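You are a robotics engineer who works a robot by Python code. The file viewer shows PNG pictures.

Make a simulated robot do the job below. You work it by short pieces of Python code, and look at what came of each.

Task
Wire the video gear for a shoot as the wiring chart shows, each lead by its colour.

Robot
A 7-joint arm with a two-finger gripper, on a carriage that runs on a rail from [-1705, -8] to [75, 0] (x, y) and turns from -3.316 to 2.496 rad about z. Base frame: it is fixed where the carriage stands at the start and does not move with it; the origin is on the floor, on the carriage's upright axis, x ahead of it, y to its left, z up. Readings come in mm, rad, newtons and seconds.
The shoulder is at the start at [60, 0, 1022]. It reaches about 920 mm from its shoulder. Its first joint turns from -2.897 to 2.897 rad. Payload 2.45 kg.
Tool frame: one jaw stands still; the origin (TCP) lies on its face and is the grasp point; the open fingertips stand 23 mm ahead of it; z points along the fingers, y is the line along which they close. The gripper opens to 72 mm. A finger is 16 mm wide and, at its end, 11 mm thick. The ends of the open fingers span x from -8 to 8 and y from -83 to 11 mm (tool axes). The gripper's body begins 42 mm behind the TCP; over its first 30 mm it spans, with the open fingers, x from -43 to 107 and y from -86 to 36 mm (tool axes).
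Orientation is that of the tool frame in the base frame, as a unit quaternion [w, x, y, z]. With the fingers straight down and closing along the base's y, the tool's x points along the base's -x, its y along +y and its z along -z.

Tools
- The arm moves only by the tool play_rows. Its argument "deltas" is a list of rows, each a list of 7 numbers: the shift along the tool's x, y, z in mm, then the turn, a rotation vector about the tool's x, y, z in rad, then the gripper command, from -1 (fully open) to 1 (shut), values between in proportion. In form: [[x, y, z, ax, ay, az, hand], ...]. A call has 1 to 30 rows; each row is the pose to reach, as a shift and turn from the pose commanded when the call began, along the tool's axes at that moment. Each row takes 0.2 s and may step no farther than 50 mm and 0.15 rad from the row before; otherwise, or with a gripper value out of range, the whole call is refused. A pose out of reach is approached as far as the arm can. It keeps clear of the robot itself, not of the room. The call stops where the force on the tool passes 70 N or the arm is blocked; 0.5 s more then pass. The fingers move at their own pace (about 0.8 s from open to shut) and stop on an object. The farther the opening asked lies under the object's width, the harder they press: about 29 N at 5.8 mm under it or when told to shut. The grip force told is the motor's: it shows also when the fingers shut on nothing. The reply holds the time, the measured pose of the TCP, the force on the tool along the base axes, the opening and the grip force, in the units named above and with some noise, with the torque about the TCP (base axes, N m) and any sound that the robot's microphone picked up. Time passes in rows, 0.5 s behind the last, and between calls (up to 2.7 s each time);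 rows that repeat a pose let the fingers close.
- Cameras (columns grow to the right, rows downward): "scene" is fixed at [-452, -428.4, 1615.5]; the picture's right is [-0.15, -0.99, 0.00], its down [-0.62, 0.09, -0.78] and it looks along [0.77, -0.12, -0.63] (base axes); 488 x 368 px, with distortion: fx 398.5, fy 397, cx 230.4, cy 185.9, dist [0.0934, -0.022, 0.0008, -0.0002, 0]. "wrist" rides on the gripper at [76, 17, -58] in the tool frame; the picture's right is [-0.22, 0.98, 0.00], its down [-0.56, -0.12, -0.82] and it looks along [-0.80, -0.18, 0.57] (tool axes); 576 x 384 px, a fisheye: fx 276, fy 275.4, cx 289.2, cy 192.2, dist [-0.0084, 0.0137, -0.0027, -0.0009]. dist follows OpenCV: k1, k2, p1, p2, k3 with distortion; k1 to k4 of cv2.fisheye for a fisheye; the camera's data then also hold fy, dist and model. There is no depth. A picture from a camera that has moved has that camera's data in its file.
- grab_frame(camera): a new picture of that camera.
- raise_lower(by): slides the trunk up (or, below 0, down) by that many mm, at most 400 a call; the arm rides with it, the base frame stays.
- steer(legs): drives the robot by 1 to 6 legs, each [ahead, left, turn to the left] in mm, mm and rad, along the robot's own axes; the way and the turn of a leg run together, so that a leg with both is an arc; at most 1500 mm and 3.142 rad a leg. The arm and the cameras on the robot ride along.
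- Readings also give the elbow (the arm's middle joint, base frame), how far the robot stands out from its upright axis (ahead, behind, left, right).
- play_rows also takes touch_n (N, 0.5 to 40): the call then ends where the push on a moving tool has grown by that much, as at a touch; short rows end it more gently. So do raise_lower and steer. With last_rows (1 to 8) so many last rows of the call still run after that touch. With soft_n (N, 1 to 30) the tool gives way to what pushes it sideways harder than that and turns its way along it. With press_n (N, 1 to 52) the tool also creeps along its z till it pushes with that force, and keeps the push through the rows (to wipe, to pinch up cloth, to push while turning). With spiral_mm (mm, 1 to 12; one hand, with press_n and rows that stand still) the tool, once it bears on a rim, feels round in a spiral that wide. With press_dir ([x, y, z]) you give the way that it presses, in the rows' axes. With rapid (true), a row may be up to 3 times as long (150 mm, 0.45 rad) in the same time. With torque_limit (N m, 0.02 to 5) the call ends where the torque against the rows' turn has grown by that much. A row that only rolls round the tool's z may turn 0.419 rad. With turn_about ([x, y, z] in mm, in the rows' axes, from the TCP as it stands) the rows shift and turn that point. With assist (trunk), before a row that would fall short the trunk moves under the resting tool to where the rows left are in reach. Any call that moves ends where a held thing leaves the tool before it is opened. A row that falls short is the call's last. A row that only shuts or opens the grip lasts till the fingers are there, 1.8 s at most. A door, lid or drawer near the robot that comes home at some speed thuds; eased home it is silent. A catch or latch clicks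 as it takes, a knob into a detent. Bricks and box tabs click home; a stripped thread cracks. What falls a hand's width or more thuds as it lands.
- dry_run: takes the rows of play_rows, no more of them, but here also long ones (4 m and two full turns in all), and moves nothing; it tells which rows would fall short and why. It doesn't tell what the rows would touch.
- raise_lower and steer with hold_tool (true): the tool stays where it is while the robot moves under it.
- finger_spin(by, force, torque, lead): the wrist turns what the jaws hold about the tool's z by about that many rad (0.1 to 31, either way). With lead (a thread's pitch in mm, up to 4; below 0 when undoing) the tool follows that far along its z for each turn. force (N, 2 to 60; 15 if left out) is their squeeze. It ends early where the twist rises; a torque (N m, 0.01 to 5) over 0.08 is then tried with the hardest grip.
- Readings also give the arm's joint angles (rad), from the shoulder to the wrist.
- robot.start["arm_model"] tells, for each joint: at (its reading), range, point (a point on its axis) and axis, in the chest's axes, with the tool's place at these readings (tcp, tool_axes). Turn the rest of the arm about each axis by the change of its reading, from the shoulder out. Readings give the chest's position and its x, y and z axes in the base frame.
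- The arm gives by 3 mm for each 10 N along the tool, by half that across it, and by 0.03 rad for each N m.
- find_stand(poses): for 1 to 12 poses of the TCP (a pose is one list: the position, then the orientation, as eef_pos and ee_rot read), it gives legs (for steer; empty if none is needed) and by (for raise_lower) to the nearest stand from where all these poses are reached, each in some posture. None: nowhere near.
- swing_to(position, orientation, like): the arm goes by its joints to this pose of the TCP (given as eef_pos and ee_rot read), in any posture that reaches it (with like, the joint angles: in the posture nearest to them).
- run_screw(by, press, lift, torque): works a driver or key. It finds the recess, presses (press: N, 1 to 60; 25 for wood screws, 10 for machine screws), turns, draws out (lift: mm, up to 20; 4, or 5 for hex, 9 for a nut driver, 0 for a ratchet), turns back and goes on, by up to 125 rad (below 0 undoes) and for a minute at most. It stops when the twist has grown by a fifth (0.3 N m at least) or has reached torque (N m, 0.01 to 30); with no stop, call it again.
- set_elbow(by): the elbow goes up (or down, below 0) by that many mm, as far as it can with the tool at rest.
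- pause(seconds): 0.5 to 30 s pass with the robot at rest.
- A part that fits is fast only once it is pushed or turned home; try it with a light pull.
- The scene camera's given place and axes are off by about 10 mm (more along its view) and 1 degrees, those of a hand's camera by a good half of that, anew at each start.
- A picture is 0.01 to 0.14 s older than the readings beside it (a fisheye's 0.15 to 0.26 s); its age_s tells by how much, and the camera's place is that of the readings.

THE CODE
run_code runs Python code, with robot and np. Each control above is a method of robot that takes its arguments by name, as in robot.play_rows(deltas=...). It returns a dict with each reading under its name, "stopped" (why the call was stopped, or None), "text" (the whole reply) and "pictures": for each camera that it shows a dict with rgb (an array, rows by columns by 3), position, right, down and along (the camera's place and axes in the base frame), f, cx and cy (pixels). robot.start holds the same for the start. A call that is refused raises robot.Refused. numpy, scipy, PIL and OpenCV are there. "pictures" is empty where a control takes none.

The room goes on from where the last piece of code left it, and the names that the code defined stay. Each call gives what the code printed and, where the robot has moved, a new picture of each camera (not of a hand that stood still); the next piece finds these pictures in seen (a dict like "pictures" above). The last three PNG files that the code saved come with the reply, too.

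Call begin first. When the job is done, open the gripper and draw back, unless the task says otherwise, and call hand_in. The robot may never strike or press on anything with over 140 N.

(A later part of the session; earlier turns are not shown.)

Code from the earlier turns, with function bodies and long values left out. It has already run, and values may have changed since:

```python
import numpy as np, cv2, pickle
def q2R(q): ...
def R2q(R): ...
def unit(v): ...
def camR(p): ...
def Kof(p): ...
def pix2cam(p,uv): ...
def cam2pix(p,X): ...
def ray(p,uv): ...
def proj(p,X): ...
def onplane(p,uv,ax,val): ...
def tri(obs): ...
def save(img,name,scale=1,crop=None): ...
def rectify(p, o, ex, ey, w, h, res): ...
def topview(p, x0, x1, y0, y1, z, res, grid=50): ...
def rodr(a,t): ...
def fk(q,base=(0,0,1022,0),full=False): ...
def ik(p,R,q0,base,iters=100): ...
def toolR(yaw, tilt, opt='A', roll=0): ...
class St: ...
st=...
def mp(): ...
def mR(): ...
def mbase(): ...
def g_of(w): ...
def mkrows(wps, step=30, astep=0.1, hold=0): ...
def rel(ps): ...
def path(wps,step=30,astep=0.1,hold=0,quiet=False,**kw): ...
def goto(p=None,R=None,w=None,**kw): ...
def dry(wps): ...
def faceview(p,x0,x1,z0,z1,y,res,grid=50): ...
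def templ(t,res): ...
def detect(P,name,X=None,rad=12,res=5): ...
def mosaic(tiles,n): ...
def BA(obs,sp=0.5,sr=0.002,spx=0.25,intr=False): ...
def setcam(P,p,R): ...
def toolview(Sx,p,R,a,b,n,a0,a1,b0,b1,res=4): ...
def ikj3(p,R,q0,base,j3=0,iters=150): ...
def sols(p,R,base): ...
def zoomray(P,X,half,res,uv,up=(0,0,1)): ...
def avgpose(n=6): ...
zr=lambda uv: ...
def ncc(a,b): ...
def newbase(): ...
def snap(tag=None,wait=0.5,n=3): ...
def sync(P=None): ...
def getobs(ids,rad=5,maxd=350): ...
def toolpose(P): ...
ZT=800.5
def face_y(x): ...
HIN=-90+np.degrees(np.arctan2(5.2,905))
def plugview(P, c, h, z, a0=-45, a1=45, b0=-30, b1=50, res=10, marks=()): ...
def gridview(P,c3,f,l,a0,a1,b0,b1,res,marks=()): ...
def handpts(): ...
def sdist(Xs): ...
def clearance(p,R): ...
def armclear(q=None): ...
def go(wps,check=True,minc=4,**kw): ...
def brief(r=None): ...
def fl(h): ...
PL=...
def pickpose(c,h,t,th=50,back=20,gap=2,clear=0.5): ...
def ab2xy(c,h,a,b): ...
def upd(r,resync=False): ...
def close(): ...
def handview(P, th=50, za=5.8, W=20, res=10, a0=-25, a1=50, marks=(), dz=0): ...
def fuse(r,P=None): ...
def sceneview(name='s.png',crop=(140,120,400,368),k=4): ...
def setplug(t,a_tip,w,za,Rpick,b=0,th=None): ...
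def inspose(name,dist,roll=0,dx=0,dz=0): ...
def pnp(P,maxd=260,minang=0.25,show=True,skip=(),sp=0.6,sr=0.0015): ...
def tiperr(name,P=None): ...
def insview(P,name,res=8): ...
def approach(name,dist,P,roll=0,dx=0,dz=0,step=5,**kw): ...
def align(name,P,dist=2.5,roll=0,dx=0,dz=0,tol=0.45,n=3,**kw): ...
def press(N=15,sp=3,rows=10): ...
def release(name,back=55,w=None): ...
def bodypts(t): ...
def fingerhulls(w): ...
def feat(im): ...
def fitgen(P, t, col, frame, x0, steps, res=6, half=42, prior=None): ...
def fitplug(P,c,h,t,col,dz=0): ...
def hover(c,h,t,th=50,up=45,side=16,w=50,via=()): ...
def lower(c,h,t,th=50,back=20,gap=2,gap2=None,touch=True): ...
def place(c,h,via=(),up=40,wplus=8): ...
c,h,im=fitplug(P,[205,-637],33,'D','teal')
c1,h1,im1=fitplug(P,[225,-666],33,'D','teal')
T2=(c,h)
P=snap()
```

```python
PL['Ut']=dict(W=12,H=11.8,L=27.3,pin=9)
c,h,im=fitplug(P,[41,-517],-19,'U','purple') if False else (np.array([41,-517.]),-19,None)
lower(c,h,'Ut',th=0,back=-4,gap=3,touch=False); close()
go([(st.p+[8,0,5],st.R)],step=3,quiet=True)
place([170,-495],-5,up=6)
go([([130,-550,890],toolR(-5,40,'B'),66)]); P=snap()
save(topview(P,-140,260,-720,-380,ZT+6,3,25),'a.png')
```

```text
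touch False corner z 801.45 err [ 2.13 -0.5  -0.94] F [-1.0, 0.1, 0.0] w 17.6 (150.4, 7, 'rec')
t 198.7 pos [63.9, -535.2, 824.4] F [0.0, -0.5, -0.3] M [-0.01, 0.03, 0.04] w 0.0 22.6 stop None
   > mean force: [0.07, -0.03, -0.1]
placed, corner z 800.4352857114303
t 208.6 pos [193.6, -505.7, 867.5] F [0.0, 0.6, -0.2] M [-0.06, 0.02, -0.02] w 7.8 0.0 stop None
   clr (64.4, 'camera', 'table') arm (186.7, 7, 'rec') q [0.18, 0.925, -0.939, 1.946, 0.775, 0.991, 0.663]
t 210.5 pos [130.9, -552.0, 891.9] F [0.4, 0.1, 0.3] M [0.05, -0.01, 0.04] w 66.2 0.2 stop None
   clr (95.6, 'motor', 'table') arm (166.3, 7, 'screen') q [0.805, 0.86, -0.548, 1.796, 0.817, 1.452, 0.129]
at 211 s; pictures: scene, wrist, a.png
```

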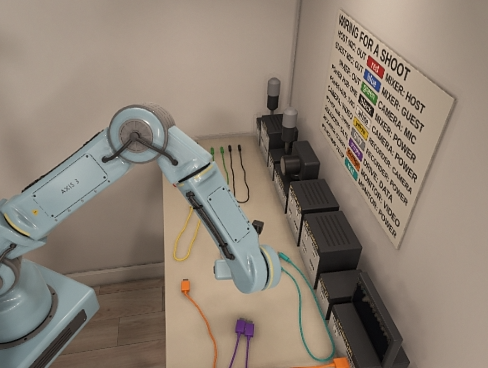

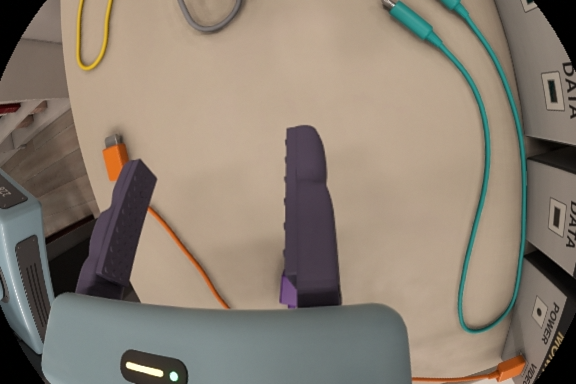

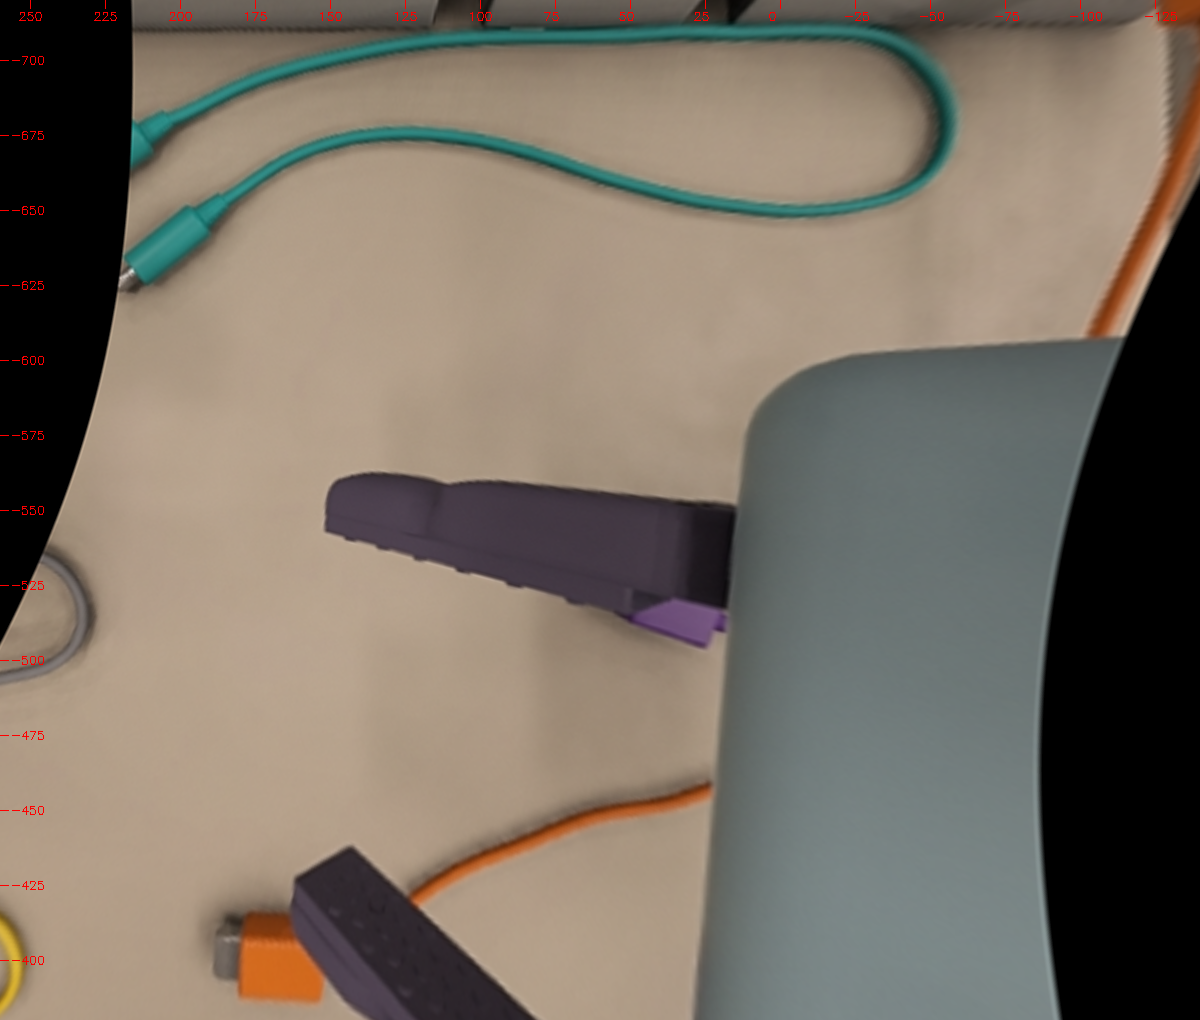

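```python
def close(expect=None):
    r=path([(st.p,st.R,1.0)],hold=5,quiet=True); print('closed w',r['gripper_width'],r['gripper_force'],'F',r['ft_force'])
    if expect and abs(r['gripper_width']-expect)>2.5: raise RuntimeError('grip width')
    return r
sync(); go([([45,-570,875],toolR(-5,25,'B'),66)],step=20); P=snap()
save(plugview(P,[40,-530],0,ZT+11.8,-40,40,-40,40,6),'b.png')
c,h,im=fitplug(P,[39,-519],-19,'U','purple'); 
f,l=fl(h); R=toolR(h,0,'B'); p=np.array([c[0],c[1],ZT+11.8+23])+l*5
go([(p+[0,0,25],R,0)],hold=3); sync(); go([(p+[0,0,8],R)],quiet=True); sync()
r=go([(p+[0,0,-4],R)],step=0.8,touch_n=2.5,check=False); print(fuse(r)[0]-p)
if r['stopped']:
    d=st.R.T@np.array([14,22,0.])
    r=upd(robot.play_rows(deltas=[[0,0,0,0,0,0,1]]*3+[[*(d*i/10),0,0,0,1] for i in range(1,11)],press_n=3),True); brief()
go([(st.p+[0,0,40],st.R)],step=8,quiet=True)
go([([55,-565,875],toolR(-5,25,'B'),66)],step=20); P=snap()
save(plugview(P,[40,-530],0,ZT+11.8,-50,50,-40,60,6),'a.png')
```

```text
t 212.4 pos [44.7, -569.5, 875.1] F [-0.3, -0.3, 0.0] M [-0.04, 0.0, 0.0] w 66.2 0.0 stop None
   clr (96.2, 'motor', 'table') arm (144.3, 7, 'screen') q [0.827, 0.935, -0.672, 1.662, 0.696, 1.372, 0.216]
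fit purple [  35.95 -518.52  -18.66] q 0.95
t 214.5 pos [38.8, -514.4, 859.0] F [-1.0, -1.3, 0.3] M [-0.02, -0.02, 0.01] w 0.0 21.3 stop None
   > mean force: [-0.08, 0.18, -0.27]
   clr (97.1, 'motor', 'table') arm (189.7, 7, 'rec') q [0.494, 0.977, -0.97, 1.918, 0.806, 1.033, 0.538]
t 218.1 pos [37.2, -513.4, 834.4] F [0.6, -0.5, 0.4] M [0.0, 0.01, 0.01] w 0.0 20.7 stop stopped in row 12: the force on the tool changed by as much as was asked; the commanded pose now lies on the row's line, as far along as the tool got
   clr (69.8, 'camera', 'table') arm (166.2, 7, 'table') q [0.515, 1.023, -0.935, 1.913, 0.859, 1.007, 0.525]
[-0.03  0.64  0.1 ]
t 221.1 pos [51.8, -490.2, 835.6] F [-1.2, -1.3, 2.9] M [-0.05, -0.03, 0.01] w 0.0 22.2 stop None
t 224.0 pos [55.6, -565.9, 873.4] F [0.4, 0.2, 0.1] M [-0.01, -0.03, 0.01] w 65.4 0.0 stop None
   clr (96.2, 'motor', 'table') arm (149.8, 7, 'screen') q [0.81, 0.925, -0.667, 1.695, 0.723, 1.347, 0.218]
at 224 s; pictures: scene, wrist, b.png, a.png
```

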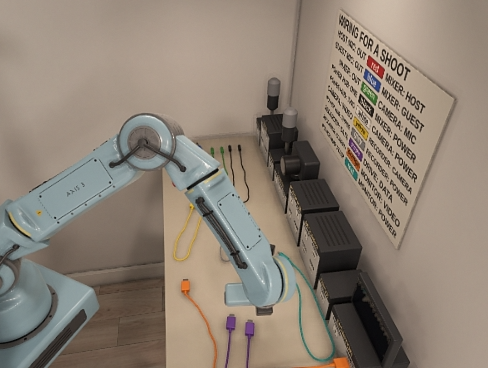

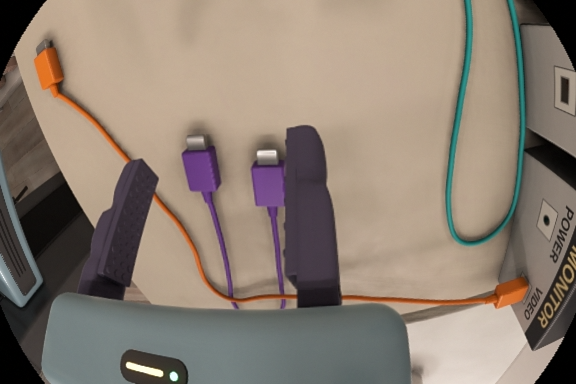

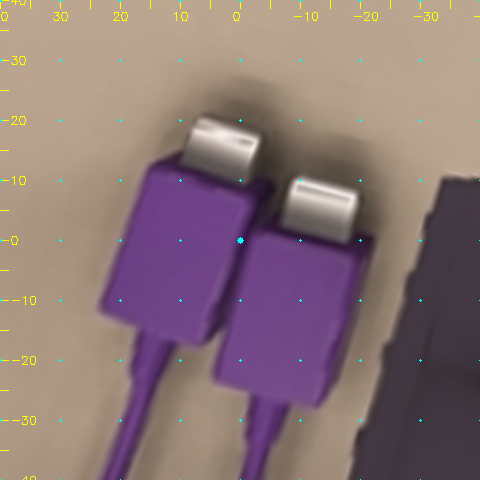

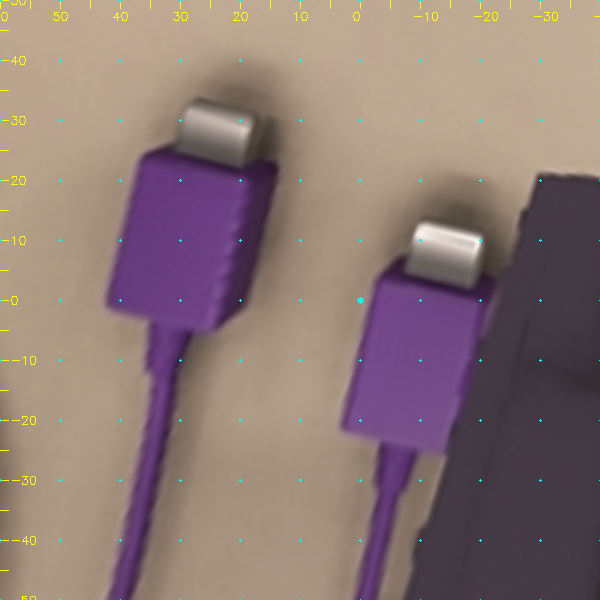

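```python
for k in 'DJj': PL[k]['L']=27.3
def lower(c,h,t,th=50,back=20,gap=2.5,gap2=None,touch=True,via=()):
    sync(); p,R=pickpose(c,h,t,th,back,gap,clear=0); w=PL[t]['W']+gap+(gap if gap2 is None else gap2)
    go(list(via)+[(p+[0,0,28],R,w)],hold=2,quiet=True,step=20); sync()
    go([(p+[0,0,17],R,w)],quiet=True,check=False,step=6); sync()
    r=go([(p+[0,0,7],R,w)],step=3,touch_n=2.5,quiet=True,check=False)
    if not r['stopped']:
        sync(); r=go([(p+[0,0,3 if touch else 1.2],R,w)],step=2,touch_n=2.5,quiet=True,check=False)
    if not r['stopped'] and touch: r=go([(p+[0,0,-3.5],R,w)],step=0.6,touch_n=1.8,quiet=True,check=False)
    pf,Rf=fuse(r); zc=(pf+Rf@np.array([-8,0,23.]))[2]; f,l=fl(h)
    print('touch',bool(r['stopped']),'corner z',round(zc,2),'err a,b',np.array([f@(pf-p),l@(pf-p)]),'F',r['ft_force'],'w',r['gripper_width'],armclear())
    st.pk=dict(c=c,h=h,t=t,th=th,back=back,zc=zc,p=pf,R=Rf); sync()
    if zc>ZT+3: raise RuntimeError('stopped high')
    return zc
lower(*T2,'D',th=0,back=21,touch=False,via=[([150,-560,900],toolR(20,0,'B'))]); close(12)
go([(st.p+[0,0,20],st.R)],step=8,quiet=True)
place([195,-595],-15,up=15)
P=hover([195,-595],-15,'D')
c,h,im=fitplug(P,[195,-595],-15,'D','teal'); save(im,'a.png')
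```

```text
touch False corner z 801.56 err a,b [-0.92  1.24] F [-0.1, -0.6, -0.8] w 17.2 (46.9, 7, 'rec')
closed w 10.6 29.0 F [-0.4, -0.1, 0.1]
placed, corner z 802.3281766094112
t 242.7 pos [193.9, -603.6, 871.7] F [0.2, 1.1, 0.2] M [-0.02, 0.01, -0.04] w 18.3 0.1 stop None
   clr (48.3, 'camera', 'hub') arm (108.8, 7, 'rec') q [0.304, 1.073, -0.953, 1.564, 0.646, 1.218, 0.922]
t 245.0 pos [170.4, -613.3, 865.7] F [0.8, 0.9, 0.3] M [0.0, 0.0, 0.0] w 49.5 0.0 stop None
   clr (48.6, 'camera', 'hub') arm (116.2, 7, 'rec') q [0.833, 0.979, -0.454, 1.667, 1.072, 1.459, 0.209]
fit teal [ 189.96 -594.01   20.31] q 0.97
at 245 s; pictures: scene, wrist, a.png
```

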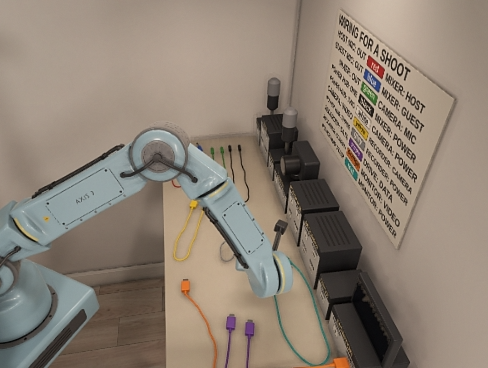

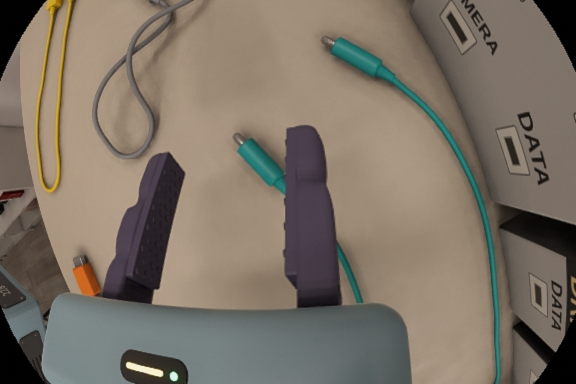

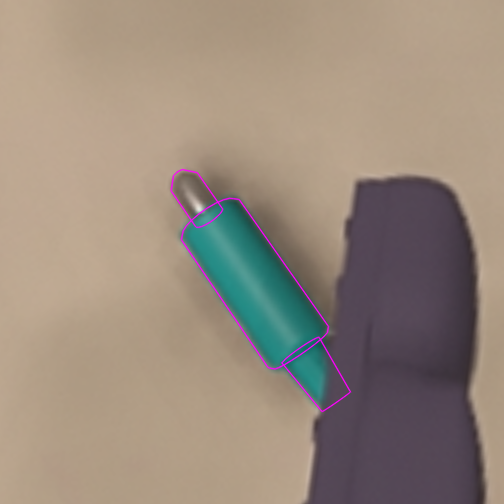

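```python
im=rectify(P,np.array([c[0],c[1],ZT+5.8])+fl(h)[0]*8+fl(h)[1]*10,-fl(h)[1],-fl(h)[0],20,14,20).astype(float)
prof=(im[...,0]).mean(0); print(prof[::8].round())
lower(c,h,'D'); close(11)
Pk=snap(); sync(); go([(st.p+[0,0,30],st.R)],step=6,quiet=True)
def fithand(P,t,col,w,za,Rpick,a0=6.5,free=False):
    uT=Rpick.T@np.array([0,0,1.]); uT[1]=0; uT=unit(uT); fT=np.array([-uT[2],0,uT[0]]); lT=np.array([0,-1.,0])
    def frame(x):
        A=np.stack([fT,lT,uT],1)@rodr([0,0,1],np.radians(x[2]))
        return P['tp2']+P['tR2']@(np.array([-8,-w/2,23.])+fT*x[0]+lT*x[1]+uT*za),P['tR2']@A
    x,q,im=fitgen(P,t,col,frame,[a0,0,0],[2,1,2],res=8,half=36); print('in hand a,b,yaw',x,'q',round(q,2)); return x,im
P=snap(); w=P['w']
x,im=fithand(P,'D','teal',w,5.7,Pk['tR2'])
save(np.hstack([cv2.resize(im,(750,750)),handview(P,za=5.7,W=w)]),'a.png')
```

```text
[159. 158. 156. 155. 155. 154. 153. 151. 143. 125.  95.  65.  46.  38.  36.  36.  37.  40.  43.  48.  55.  64.  72.  79.  80.  76.  68.  59.  50.  43.  38.
  35.  33.  32.  31.  30.  30.  32.  39.  56.  78.  97. 106. 109. 112. 114. 118. 122. 125. 130.]
touch True corner z 800.58 err a,b [-0.49 -0.73] F [0.4, -0.5, 0.3] w 16.2 (28.7, 7, 'drive')
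closed w 10.8 29.0 F [0.1, 0.1, -0.5]
in hand a,b,yaw [ 7.13 -0.69 -0.41] q 0.97
at 256 s; pictures: scene, wrist, a.png
```

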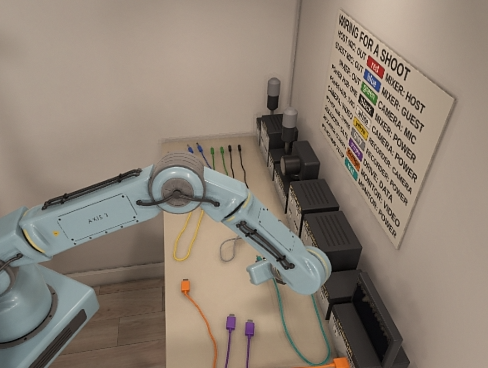

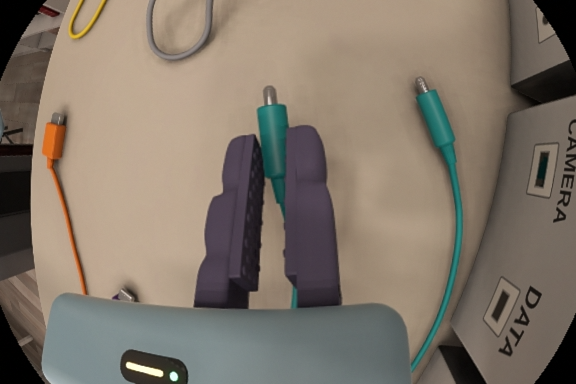

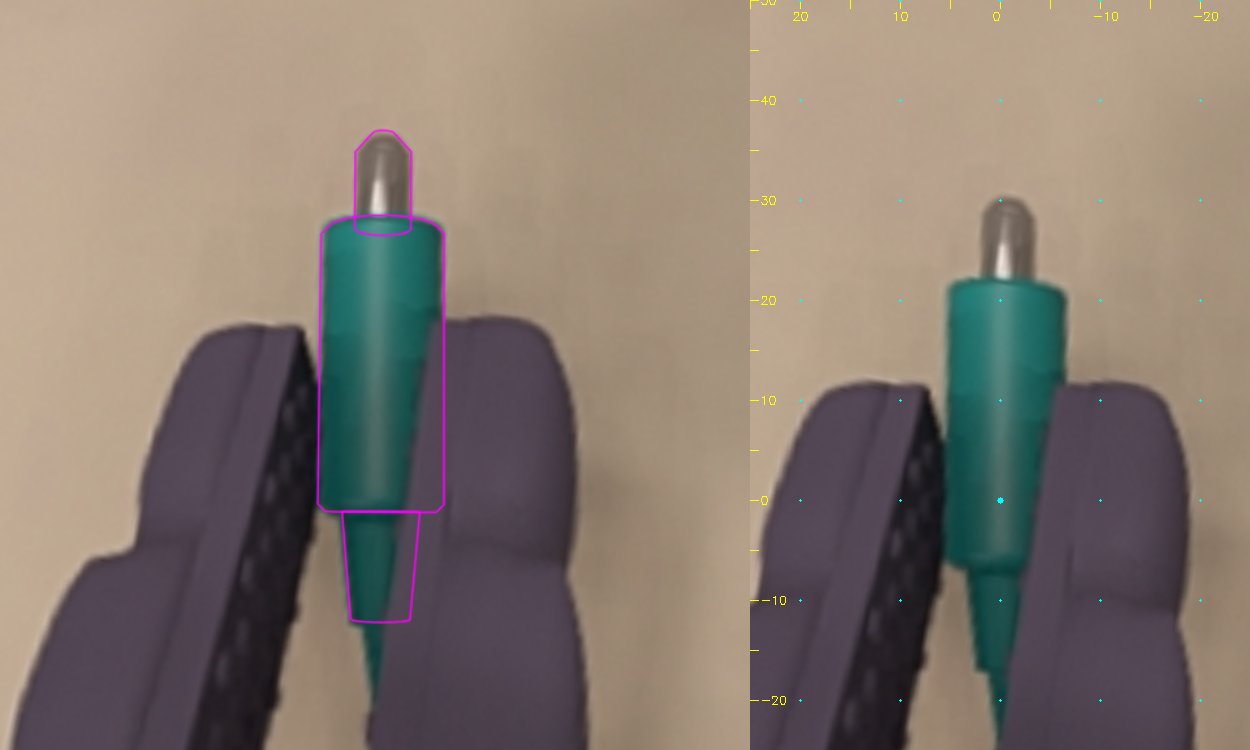

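```python
def setfrom(x,t,w,za,Rpick):
    a=x[0]+PL[t]['L']/2+PL[t]['pin']; b=x[1]+np.radians(x[2])*12
    setplug(t,a,w,za,Rpick,b=b); st.pl['x']=x; st.pl['Rpick']=Rpick
def carry(name,via,roll=0,dist=25,off=(0,30,60),step=15):
    p,R=inspose(name,dist,roll); sync()
    go(list(via)+[(p+np.array(off,float),R),(p,R)],step=step)
    P=pnp(snap()); print('tip err',tiperr(name,P)); return P
def recheck(P,col):
    pl=st.pl; x,im=fithand(P,pl['t'],col,pl['w'],pl['za'],pl['Rpick'],a0=pl['x'][0]); return x,im
setfrom(x,'D',w,5.8,Pk['tR2'])
P=carry('MON_POWER',[([170,-590,960],toolR(0,50,'B')),([50,-610,1010],toolR(-60,50,'B'))],off=(0,20,130))
x2,im=recheck(P,'teal')
P=align('MON_POWER',P)
save(insview(P,'MON_POWER'),'a.png')
```

```text
plug tilt 49.932665563328506 tip [15.93 -4.63 42.44]
t 263.4 pos [-26.6, -647.5, 853.3] F [0.9, 0.1, 0.0] M [0.03, 0.02, -0.01] w 10.8 28.8 stop None
   clr (38.3, 'wrist2', 'rec') arm (119.3, 7, 'table') q [0.698, 1.103, -0.852, 1.864, 2.093, 1.065, 0.763]
pnp ['REC_DATA', 'DRIVE', 'MON_POWER'] shift [0.33 0.27 0.46] [-0.01 -0.05  0.03] res px 0.06
tip err (array([-24.58,   0.52,  -1.52]), array([-0.13,  0.  ]))
in hand a,b,yaw [ 7.3  -0.85  0.69] q 0.98
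align [-2.77 -0.86  0.79] [ 0.2  -0.03]
align [-2.89  0.28  1.22] [ 0.19 -0.08]
align [-2.92 -0.18 -0.78] [-0.29  0.01]
at 269 s; pictures: scene, wrist, a.png
```

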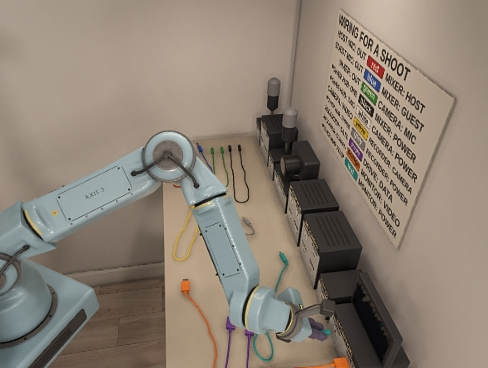

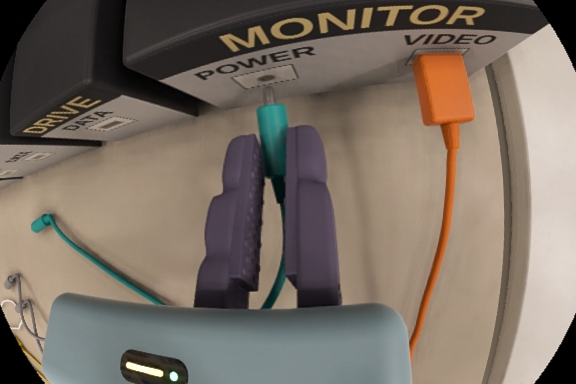

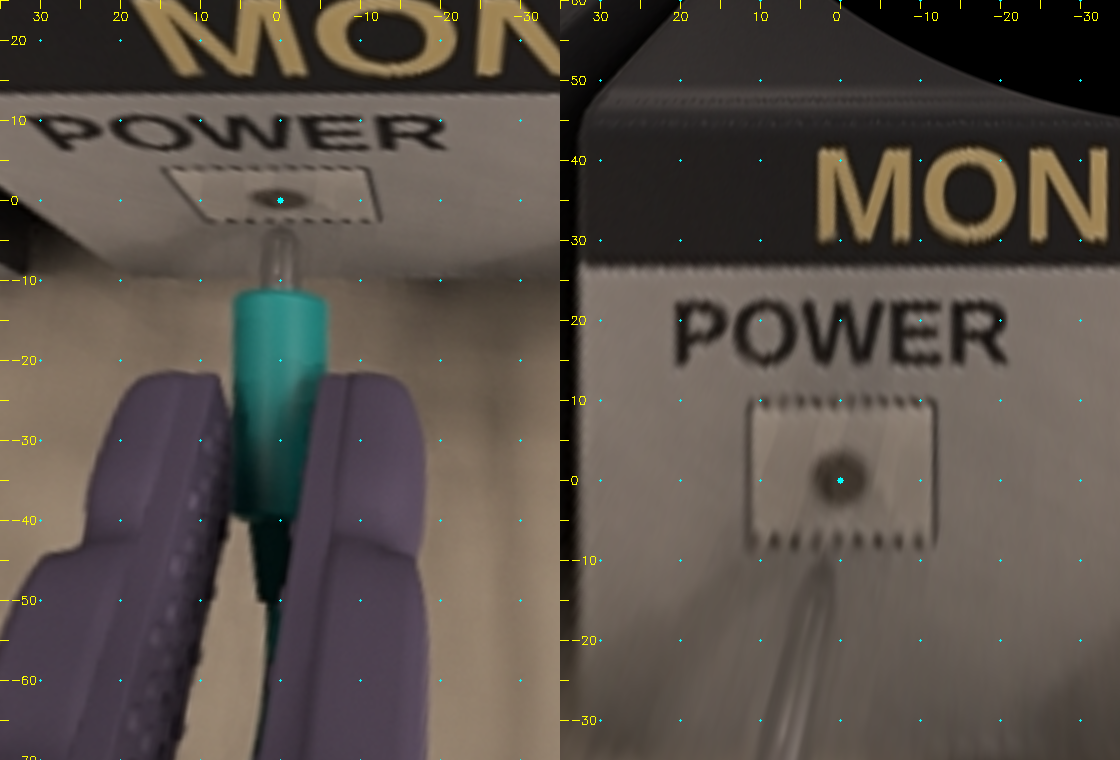

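```python
def meanF(r):
    import re
    m=re.search(r'mean force: \[([^\]]*)\]',r['text']); return np.array([float(v) for v in m.group(1).split(',')]) if m else np.array(r['ft_force'])
def pulltest(name,N=2.5):
    f,l=fl(HIN); d0=tiperr(name)[0][0]; moved=0
    for i in range(6):
        r=go([(st.p-f*0.8,st.R)],hold=4,check=False,quiet=True,minc=-5); moved+=0.8; F=meanF(r)@f
        if 'heard' in r['text']: brief()
        if F>N: break
    d=tiperr(name)[0][0]; print('pull',round(F,1),'N depth',round(d0,1),'->',round(d,1))
    go([(st.p+f*min(moved,1.2),st.R)],hold=2,check=False,quiet=True,minc=-5)
    return F>N and d>PL[st.pl['t']]['pin']-2.5
def finish(name,N=15,sp=3):
    r=press(N,sp); print('depth',tiperr(name))
    if 'snap' in r['text'] or 'click' in r['text']:
        if pulltest(name): release(name); return True
    print('NOT RELEASED'); return False
finish('MON_POWER')
P=pnp(snap()); save(insview(P,'MON_POWER'),'a.png')
```

```text
t 272.9 pos [-29.4, -684.3, 856.8] F [0.5, 3.8, 3.2] M [-0.05, -0.01, -0.02] w 10.8 29.1 stop stopped in row 10: it sank and bears again, or is held from two sides; the commanded pose is now the measured one
   > mean force: [0.32, 6.5, 0.53]
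   > the tool went since the first touch: [-0.6, -7.3, 1.0]
   > heard: snap
depth (array([11.12, -1.46,  0.28]), array([ 0.63, -1.39]))
pull 2.5 N depth 11.1 -> 10.3
t 280.9 pos [-32.6, -642.4, 907.0] F [0.4, 0.0, -0.1] M [-0.02, 0.0, -0.02] w 20.6 0.1 stop None
   clr (45.0, 'camera', 'screen') arm (175.4, 7, 'table') q [0.71, 0.97, -0.862, 1.878, 1.939, 0.998, 0.85]
pnp ['REC_SCREEN', 'DRIVE'] shift [0.24 0.33 0.12] [ 0.02 -0.02 -0.  ] res px 0.045
at 281 s; pictures: scene, wrist, a.png
```

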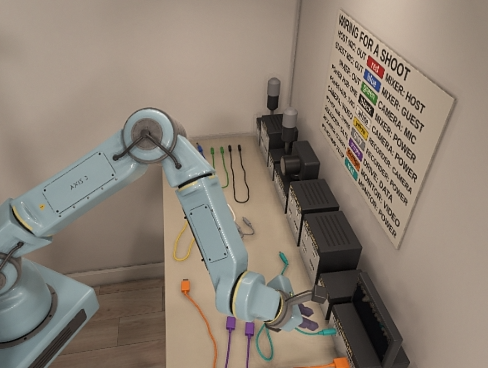

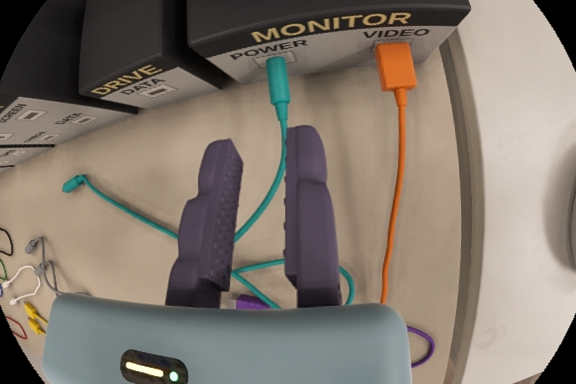

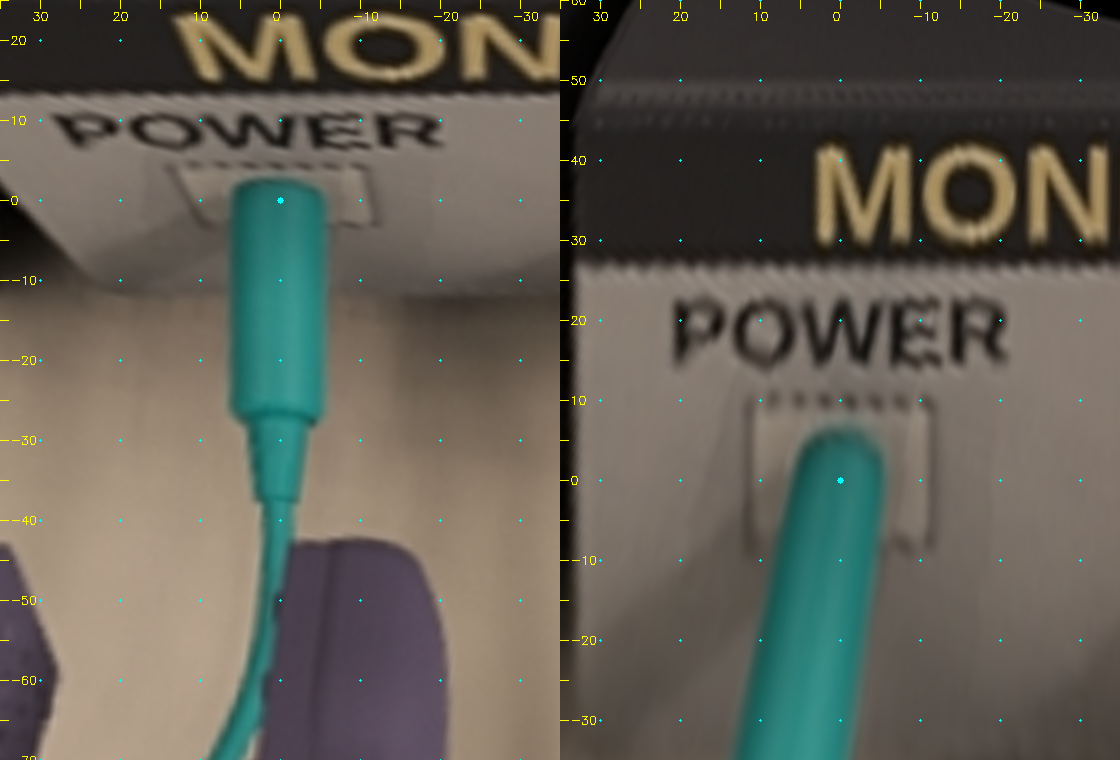

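```python
def overview(x,y=-520,z=1010,h=-30,x0=None,x1=None,name='a.png',via=(),th=40):
    sync(); go(list(via)+[([x,y,z],toolR(h,th,'B'),72)],step=25); P=snap()
    save(topview(P,x-260 if x0 is None else x0,x+220 if x1 is None else x1,-740,-330,ZT+5,2.4),name); return P
Pa=overview(70,-520,1020,-90,-150,330,via=[([-20,-600,980],toolR(-90,50,'B'))])
go([([260,-560,1000],toolR(-10,20,'B'))]); P=snap()
save(topview(P,-150,400,-740,-330,ZT+5,2.4),'b.png')
```

```text
t 283.9 pos [69.0, -522.4, 1020.7] F [0.1, 0.1, -0.1] M [0.02, 0.02, -0.03] w 71.5 0.1 stop None
   clr (85.2, 'camera', 'screen') arm (308.4, 7, 'table') q [0.291, 0.489, -1.037, 2.224, 1.635, 0.604, 1.225]
t 287.8 pos [258.8, -561.4, 1000.1] F [0.0, 0.5, -0.5] M [0.01, 0.02, -0.02] w 71.5 0.1 stop None
   clr (154.6, 'body', 'rec') arm (231.8, 7, 'wall') q [0.377, 0.651, -0.668, 1.7, 0.55, 1.21, 0.932]
at 288 s; pictures: scene, wrist, a.png, b.png
```

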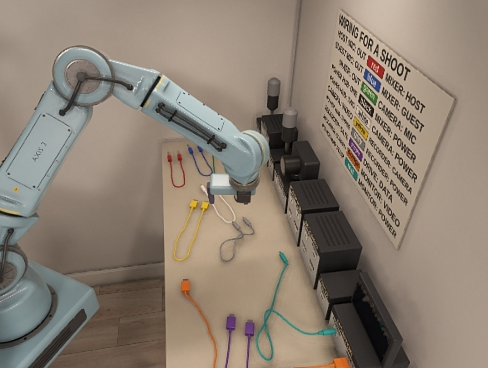

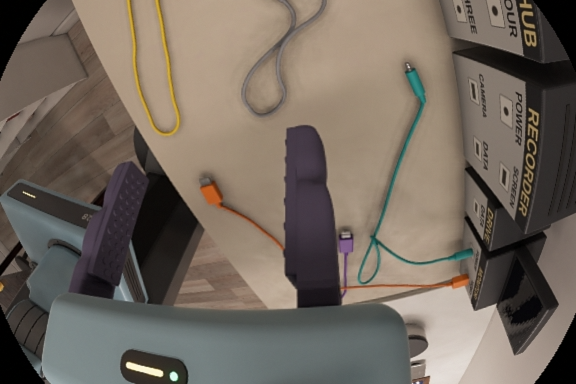

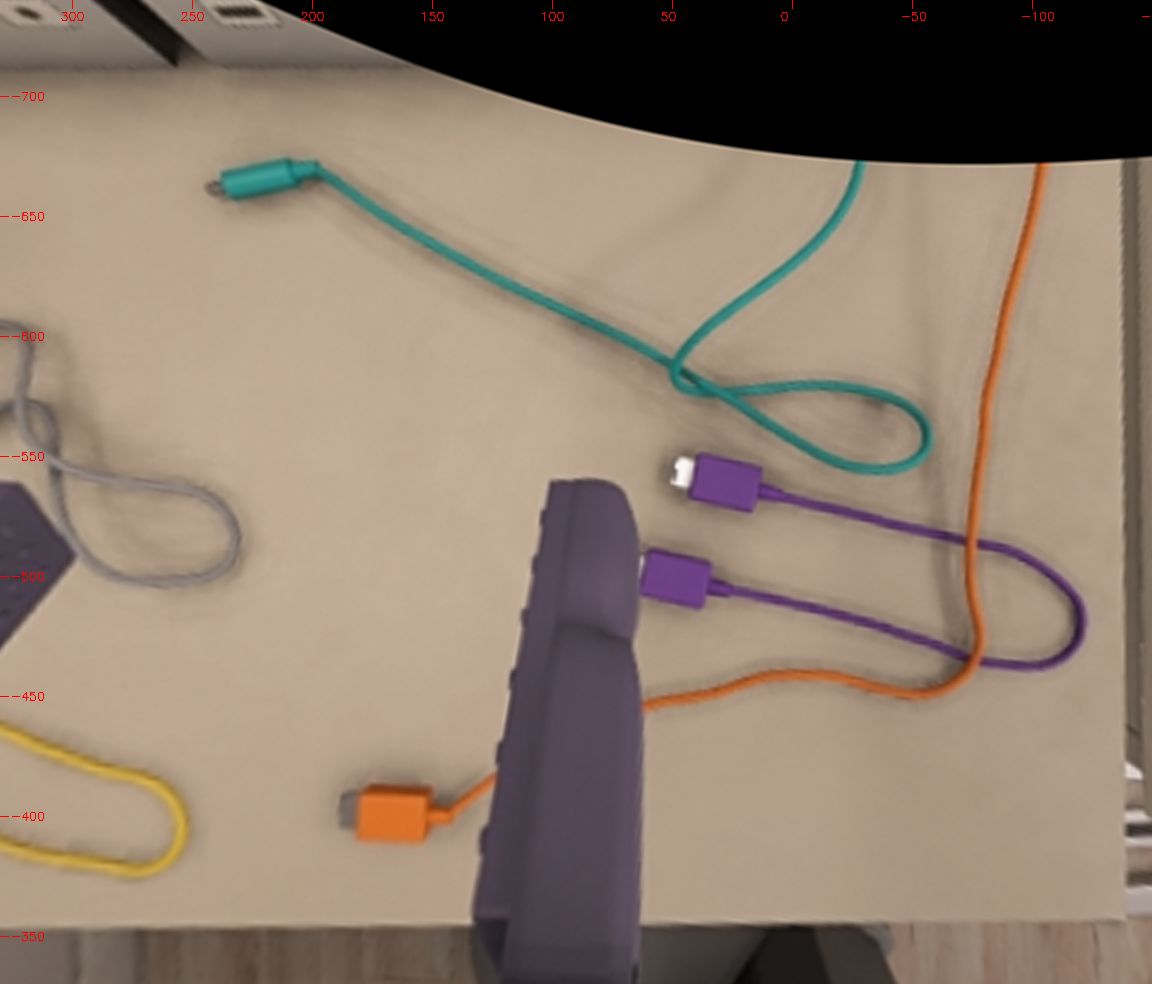

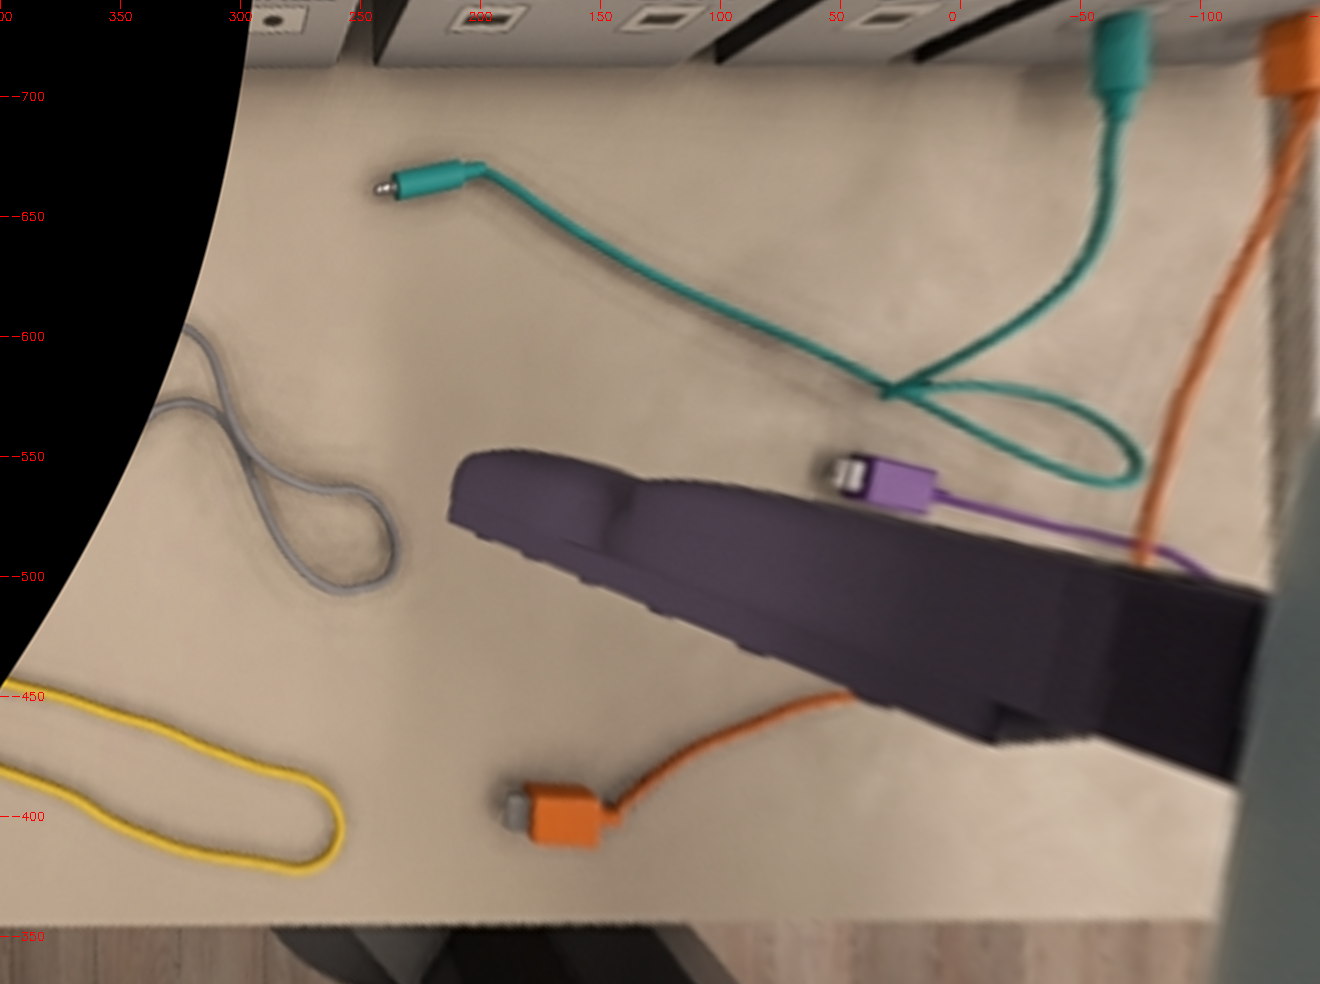

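```python
PL['D'].update(W=11.6,H=11.6)
st.roll=0
def pickpose(c,h,t,th=50,back=20,gap=2,clear=0.5):
    f,l=fl(h); R=toolR(h,th,'B',st.roll); d=PL[t]
    p=np.array([c[0],c[1],ZT+clear])+f*(d['L']/2-back)-l*(d['W']/2+gap)-R@np.array([-8,0,23.])
    if st.roll:
        p[2]+=max(0,-R[2,1]*11,R[2,1]*(d['W']+2*gap+9))
    return p,R
sync(); go([([225,-640,885],toolR(0,10,'B'),60)],step=20)
go([([222,-680,960],toolR(0,30,'B'),60)],step=20); P=snap()
c,h,im=fitplug(P,[222,-665],10,'D','teal'); save(im,'a.png')
for ro in (-5,5):
    st.roll=ro; p,R=pickpose(c,4,'D',0,21,2.5); print(ro,p,R[:,2],clearance(p,R))
st.roll=0
```

```text
t 290.2 pos [225.8, -640.0, 886.0] F [-0.3, 0.0, -0.5] M [0.01, 0.02, 0.03] w 59.6 0.1 stop None
   clr (36.4, 'camera', 'hub') arm (93.1, 7, 'rec') q [0.52, 0.986, -0.609, 1.384, 0.482, 1.215, 0.827]
t 291.6 pos [222.6, -679.7, 961.6] F [0.5, -0.3, -1.0] M [0.0, -0.02, 0.02] w 59.6 0.0 stop None
   clr (22.7, 'body', 'rec') arm (101.4, 7, 'wall') q [0.737, 0.956, -0.454, 1.159, 0.492, 1.534, 0.696]
fit teal [ 220.99 -665.06   11.35] q 0.97
-5 [ 222.07 -671.3   826.14] [ 0.01 -0.09 -1.  ] (8.7, 'body', 'rec')
5 [ 222.35 -675.3   824.87] [-0.01  0.09 -1.  ] (-9.2, 'wrist2', 'rec')
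at 292 s; pictures: scene, wrist, a.png
```

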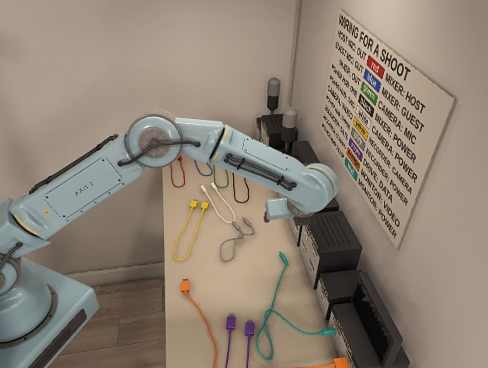

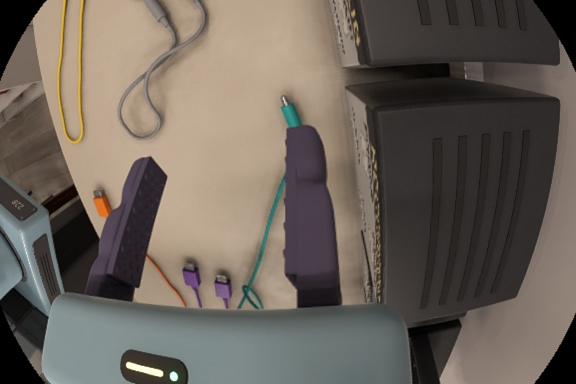

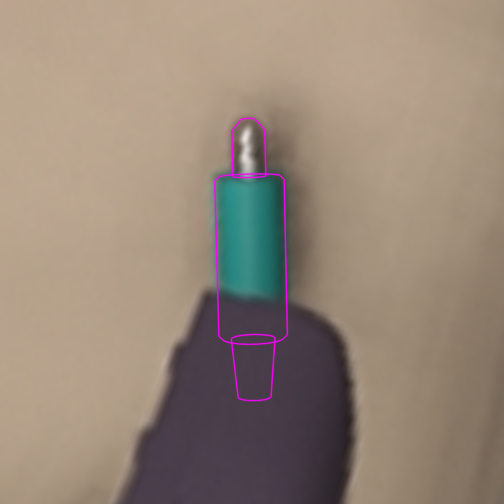

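```python
def lower(c,h,t,th=50,back=20,gap=2.5,gap2=None,touch=True,via=()):
    sync(); p,R=pickpose(c,h,t,th,back,gap,clear=0); w=PL[t]['W']+gap+(gap if gap2 is None else gap2)
    go(list(via)+[(p+[0,0,28],R,w)],hold=2,quiet=True,step=20); sync()
    go([(p+[0,0,17],R,w)],quiet=True,check=False,step=6); sync()
    r=go([(p+[0,0,7],R,w)],step=3,touch_n=2.5,quiet=True,check=False)
    if not r['stopped']:
        sync(); r=go([(p+[0,0,3 if touch else 1.0],R,w)],step=2,touch_n=2.5,quiet=True,check=False)
    if not r['stopped'] and touch: r=go([(p+[0,0,-3.5],R,w)],step=0.6,touch_n=1.8,quiet=True,check=False)
    pf,Rf=fuse(r); zc=(pf+Rf@np.array([-8,0,23.]))[2]; f,l=fl(h)
    print('touch',bool(r['stopped']),'corner z',round(zc,2),'err a,b,z',np.array([f@(pf-p),l@(pf-p),(pf-p)[2]]),'F',r['ft_force'],'w',r['gripper_width'],armclear())
    st.pk=dict(c=c,h=h,t=t,th=th,back=back,zc=zc,p=pf,R=Rf,dz=(pf-p)[2]); sync()
    if (pf-p)[2]>3: raise RuntimeError('stopped high')
    return zc
def place(c,h,via=(),up=40,wplus=8):
    k=st.pk; p,R=pickpose(c,h,k['t'],k['th'],k['back'],0,clear=max(k['dz'],0))
    go(list(via)+[(p+[0,0,up],R)],step=12,quiet=True); sync()
    go([(p+[0,0,6],R)],step=4,quiet=True,check=False,touch_n=3)
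    r=go([(p+[0,0,-2],R)],step=1.2,quiet=True,check=False,touch_n=2)
    print('placed, dz',(fuse(r)[0]-p)[2])
    path([(st.p,st.R,g_of(st.r['gripper_width']+wplus))],hold=3,quiet=True)
    go([(st.p+st.R[:,1]*3+[0,0,2],st.R),(st.p+st.R[:,1]*3+[0,0,45],st.R)],step=6,check=False)
st.roll=-6
lower(c,6,'D',th=0,back=21,touch=False,via=[([222,-640,950],toolR(5,0,'B',-6),17)]); close(11)
go([(st.p+[0,15,40],st.R),([250,-610,950],st.R)],step=10,quiet=True)
place([190,-455],0,via=[([260,-500,950],st.R)])
st.roll=0
go([([300,-500,1000],toolR(-10,20,'B'),72)]); P=snap()
sceneview()
```

```text
touch False corner z 804.52 err a,b,z [ 0.05 -0.23  1.31] F [0.6, 1.0, 0.3] w 17.3 (43.0, 7, 'rec')
closed w 10.3 28.5 F [0.5, 0.0, 0.4]
placed, dz -0.030149072260655885
t 315.5 pos [192.9, -460.6, 872.3] F [0.0, -0.8, 0.3] M [0.02, 0.02, -0.03] w 18.2 0.1 stop None
   clr (60.9, 'body', 'table') arm (201.8, 7, 'table') q [0.33, 0.681, -0.607, 2.171, 0.812, 0.504, 0.737]
t 317.1 pos [301.6, -500.9, 1000.6] F [0.0, -0.8, -1.2] M [-0.03, -0.04, 0.0] w 71.8 0.1 stop None
   clr (111.0, 'body', 'table') arm (270.6, 7, 'hub') q [0.234, 0.543, -0.658, 1.888, 0.6, 1.051, 1.028]
at 318 s; pictures: scene, wrist, s.png
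```

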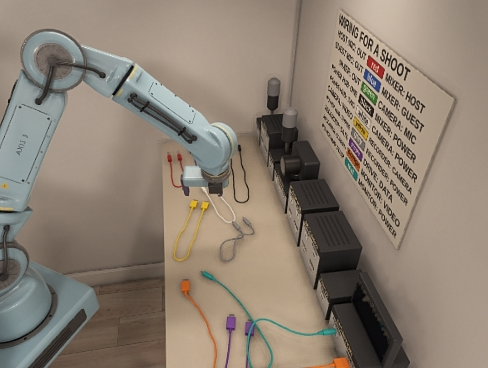

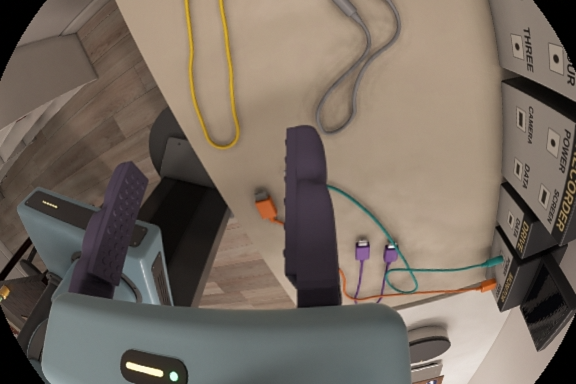

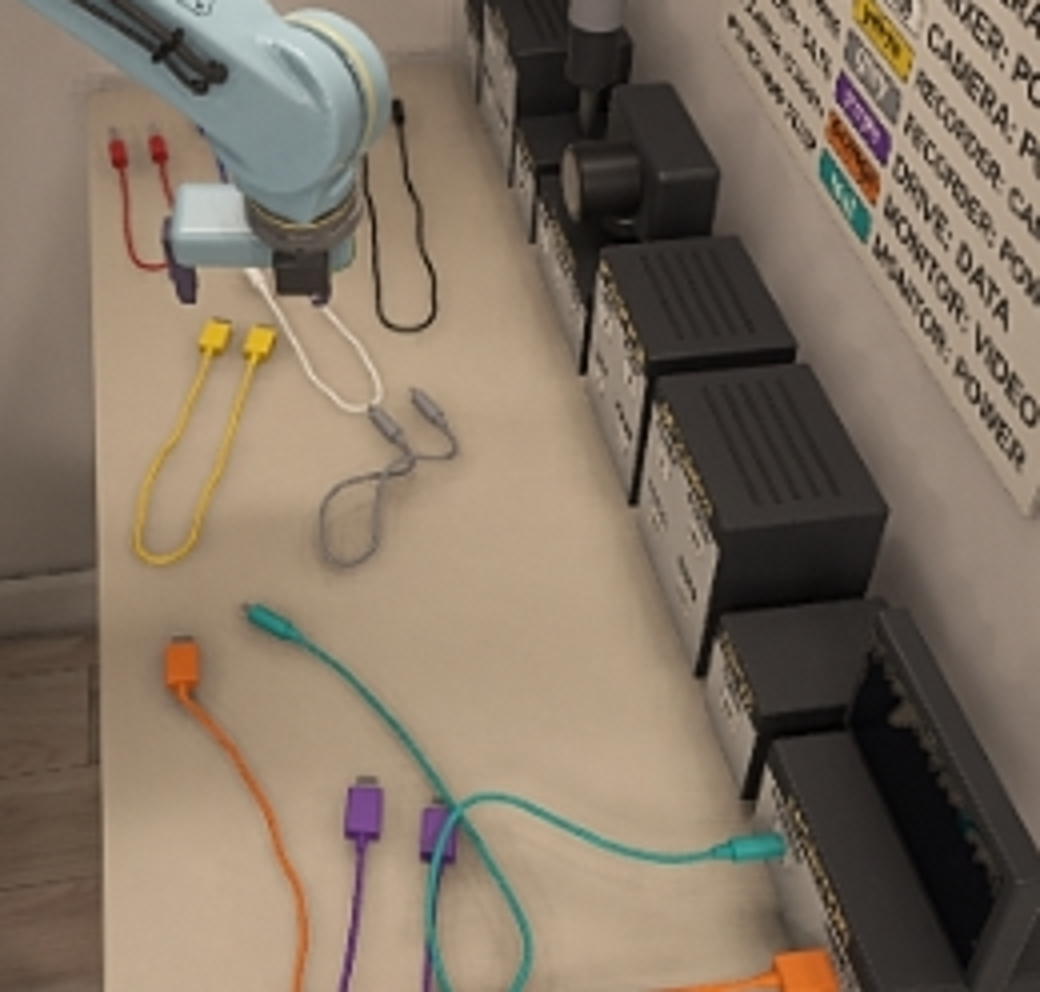

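```python
sync(); go([([120,-560,940],toolR(0,20,'B'),72),([50,-590,900],toolR(-5,25,'B'),72)],step=20); P=snap()
save(topview(P,-150,220,-700,-400,ZT+6,3.5,25),'a.png')
```

```text
t 321.0 pos [48.7, -588.3, 901.2] F [-0.4, -0.2, 0.9] M [0.04, -0.01, -0.01] w 71.8 0.1 stop None
   clr (92.6, 'camera', 'rec') arm (132.0, 7, 'screen') q [0.925, 0.864, -0.499, 1.592, 0.565, 1.3, 0.393]
at 321 s; pictures: scene, wrist, a.png
```

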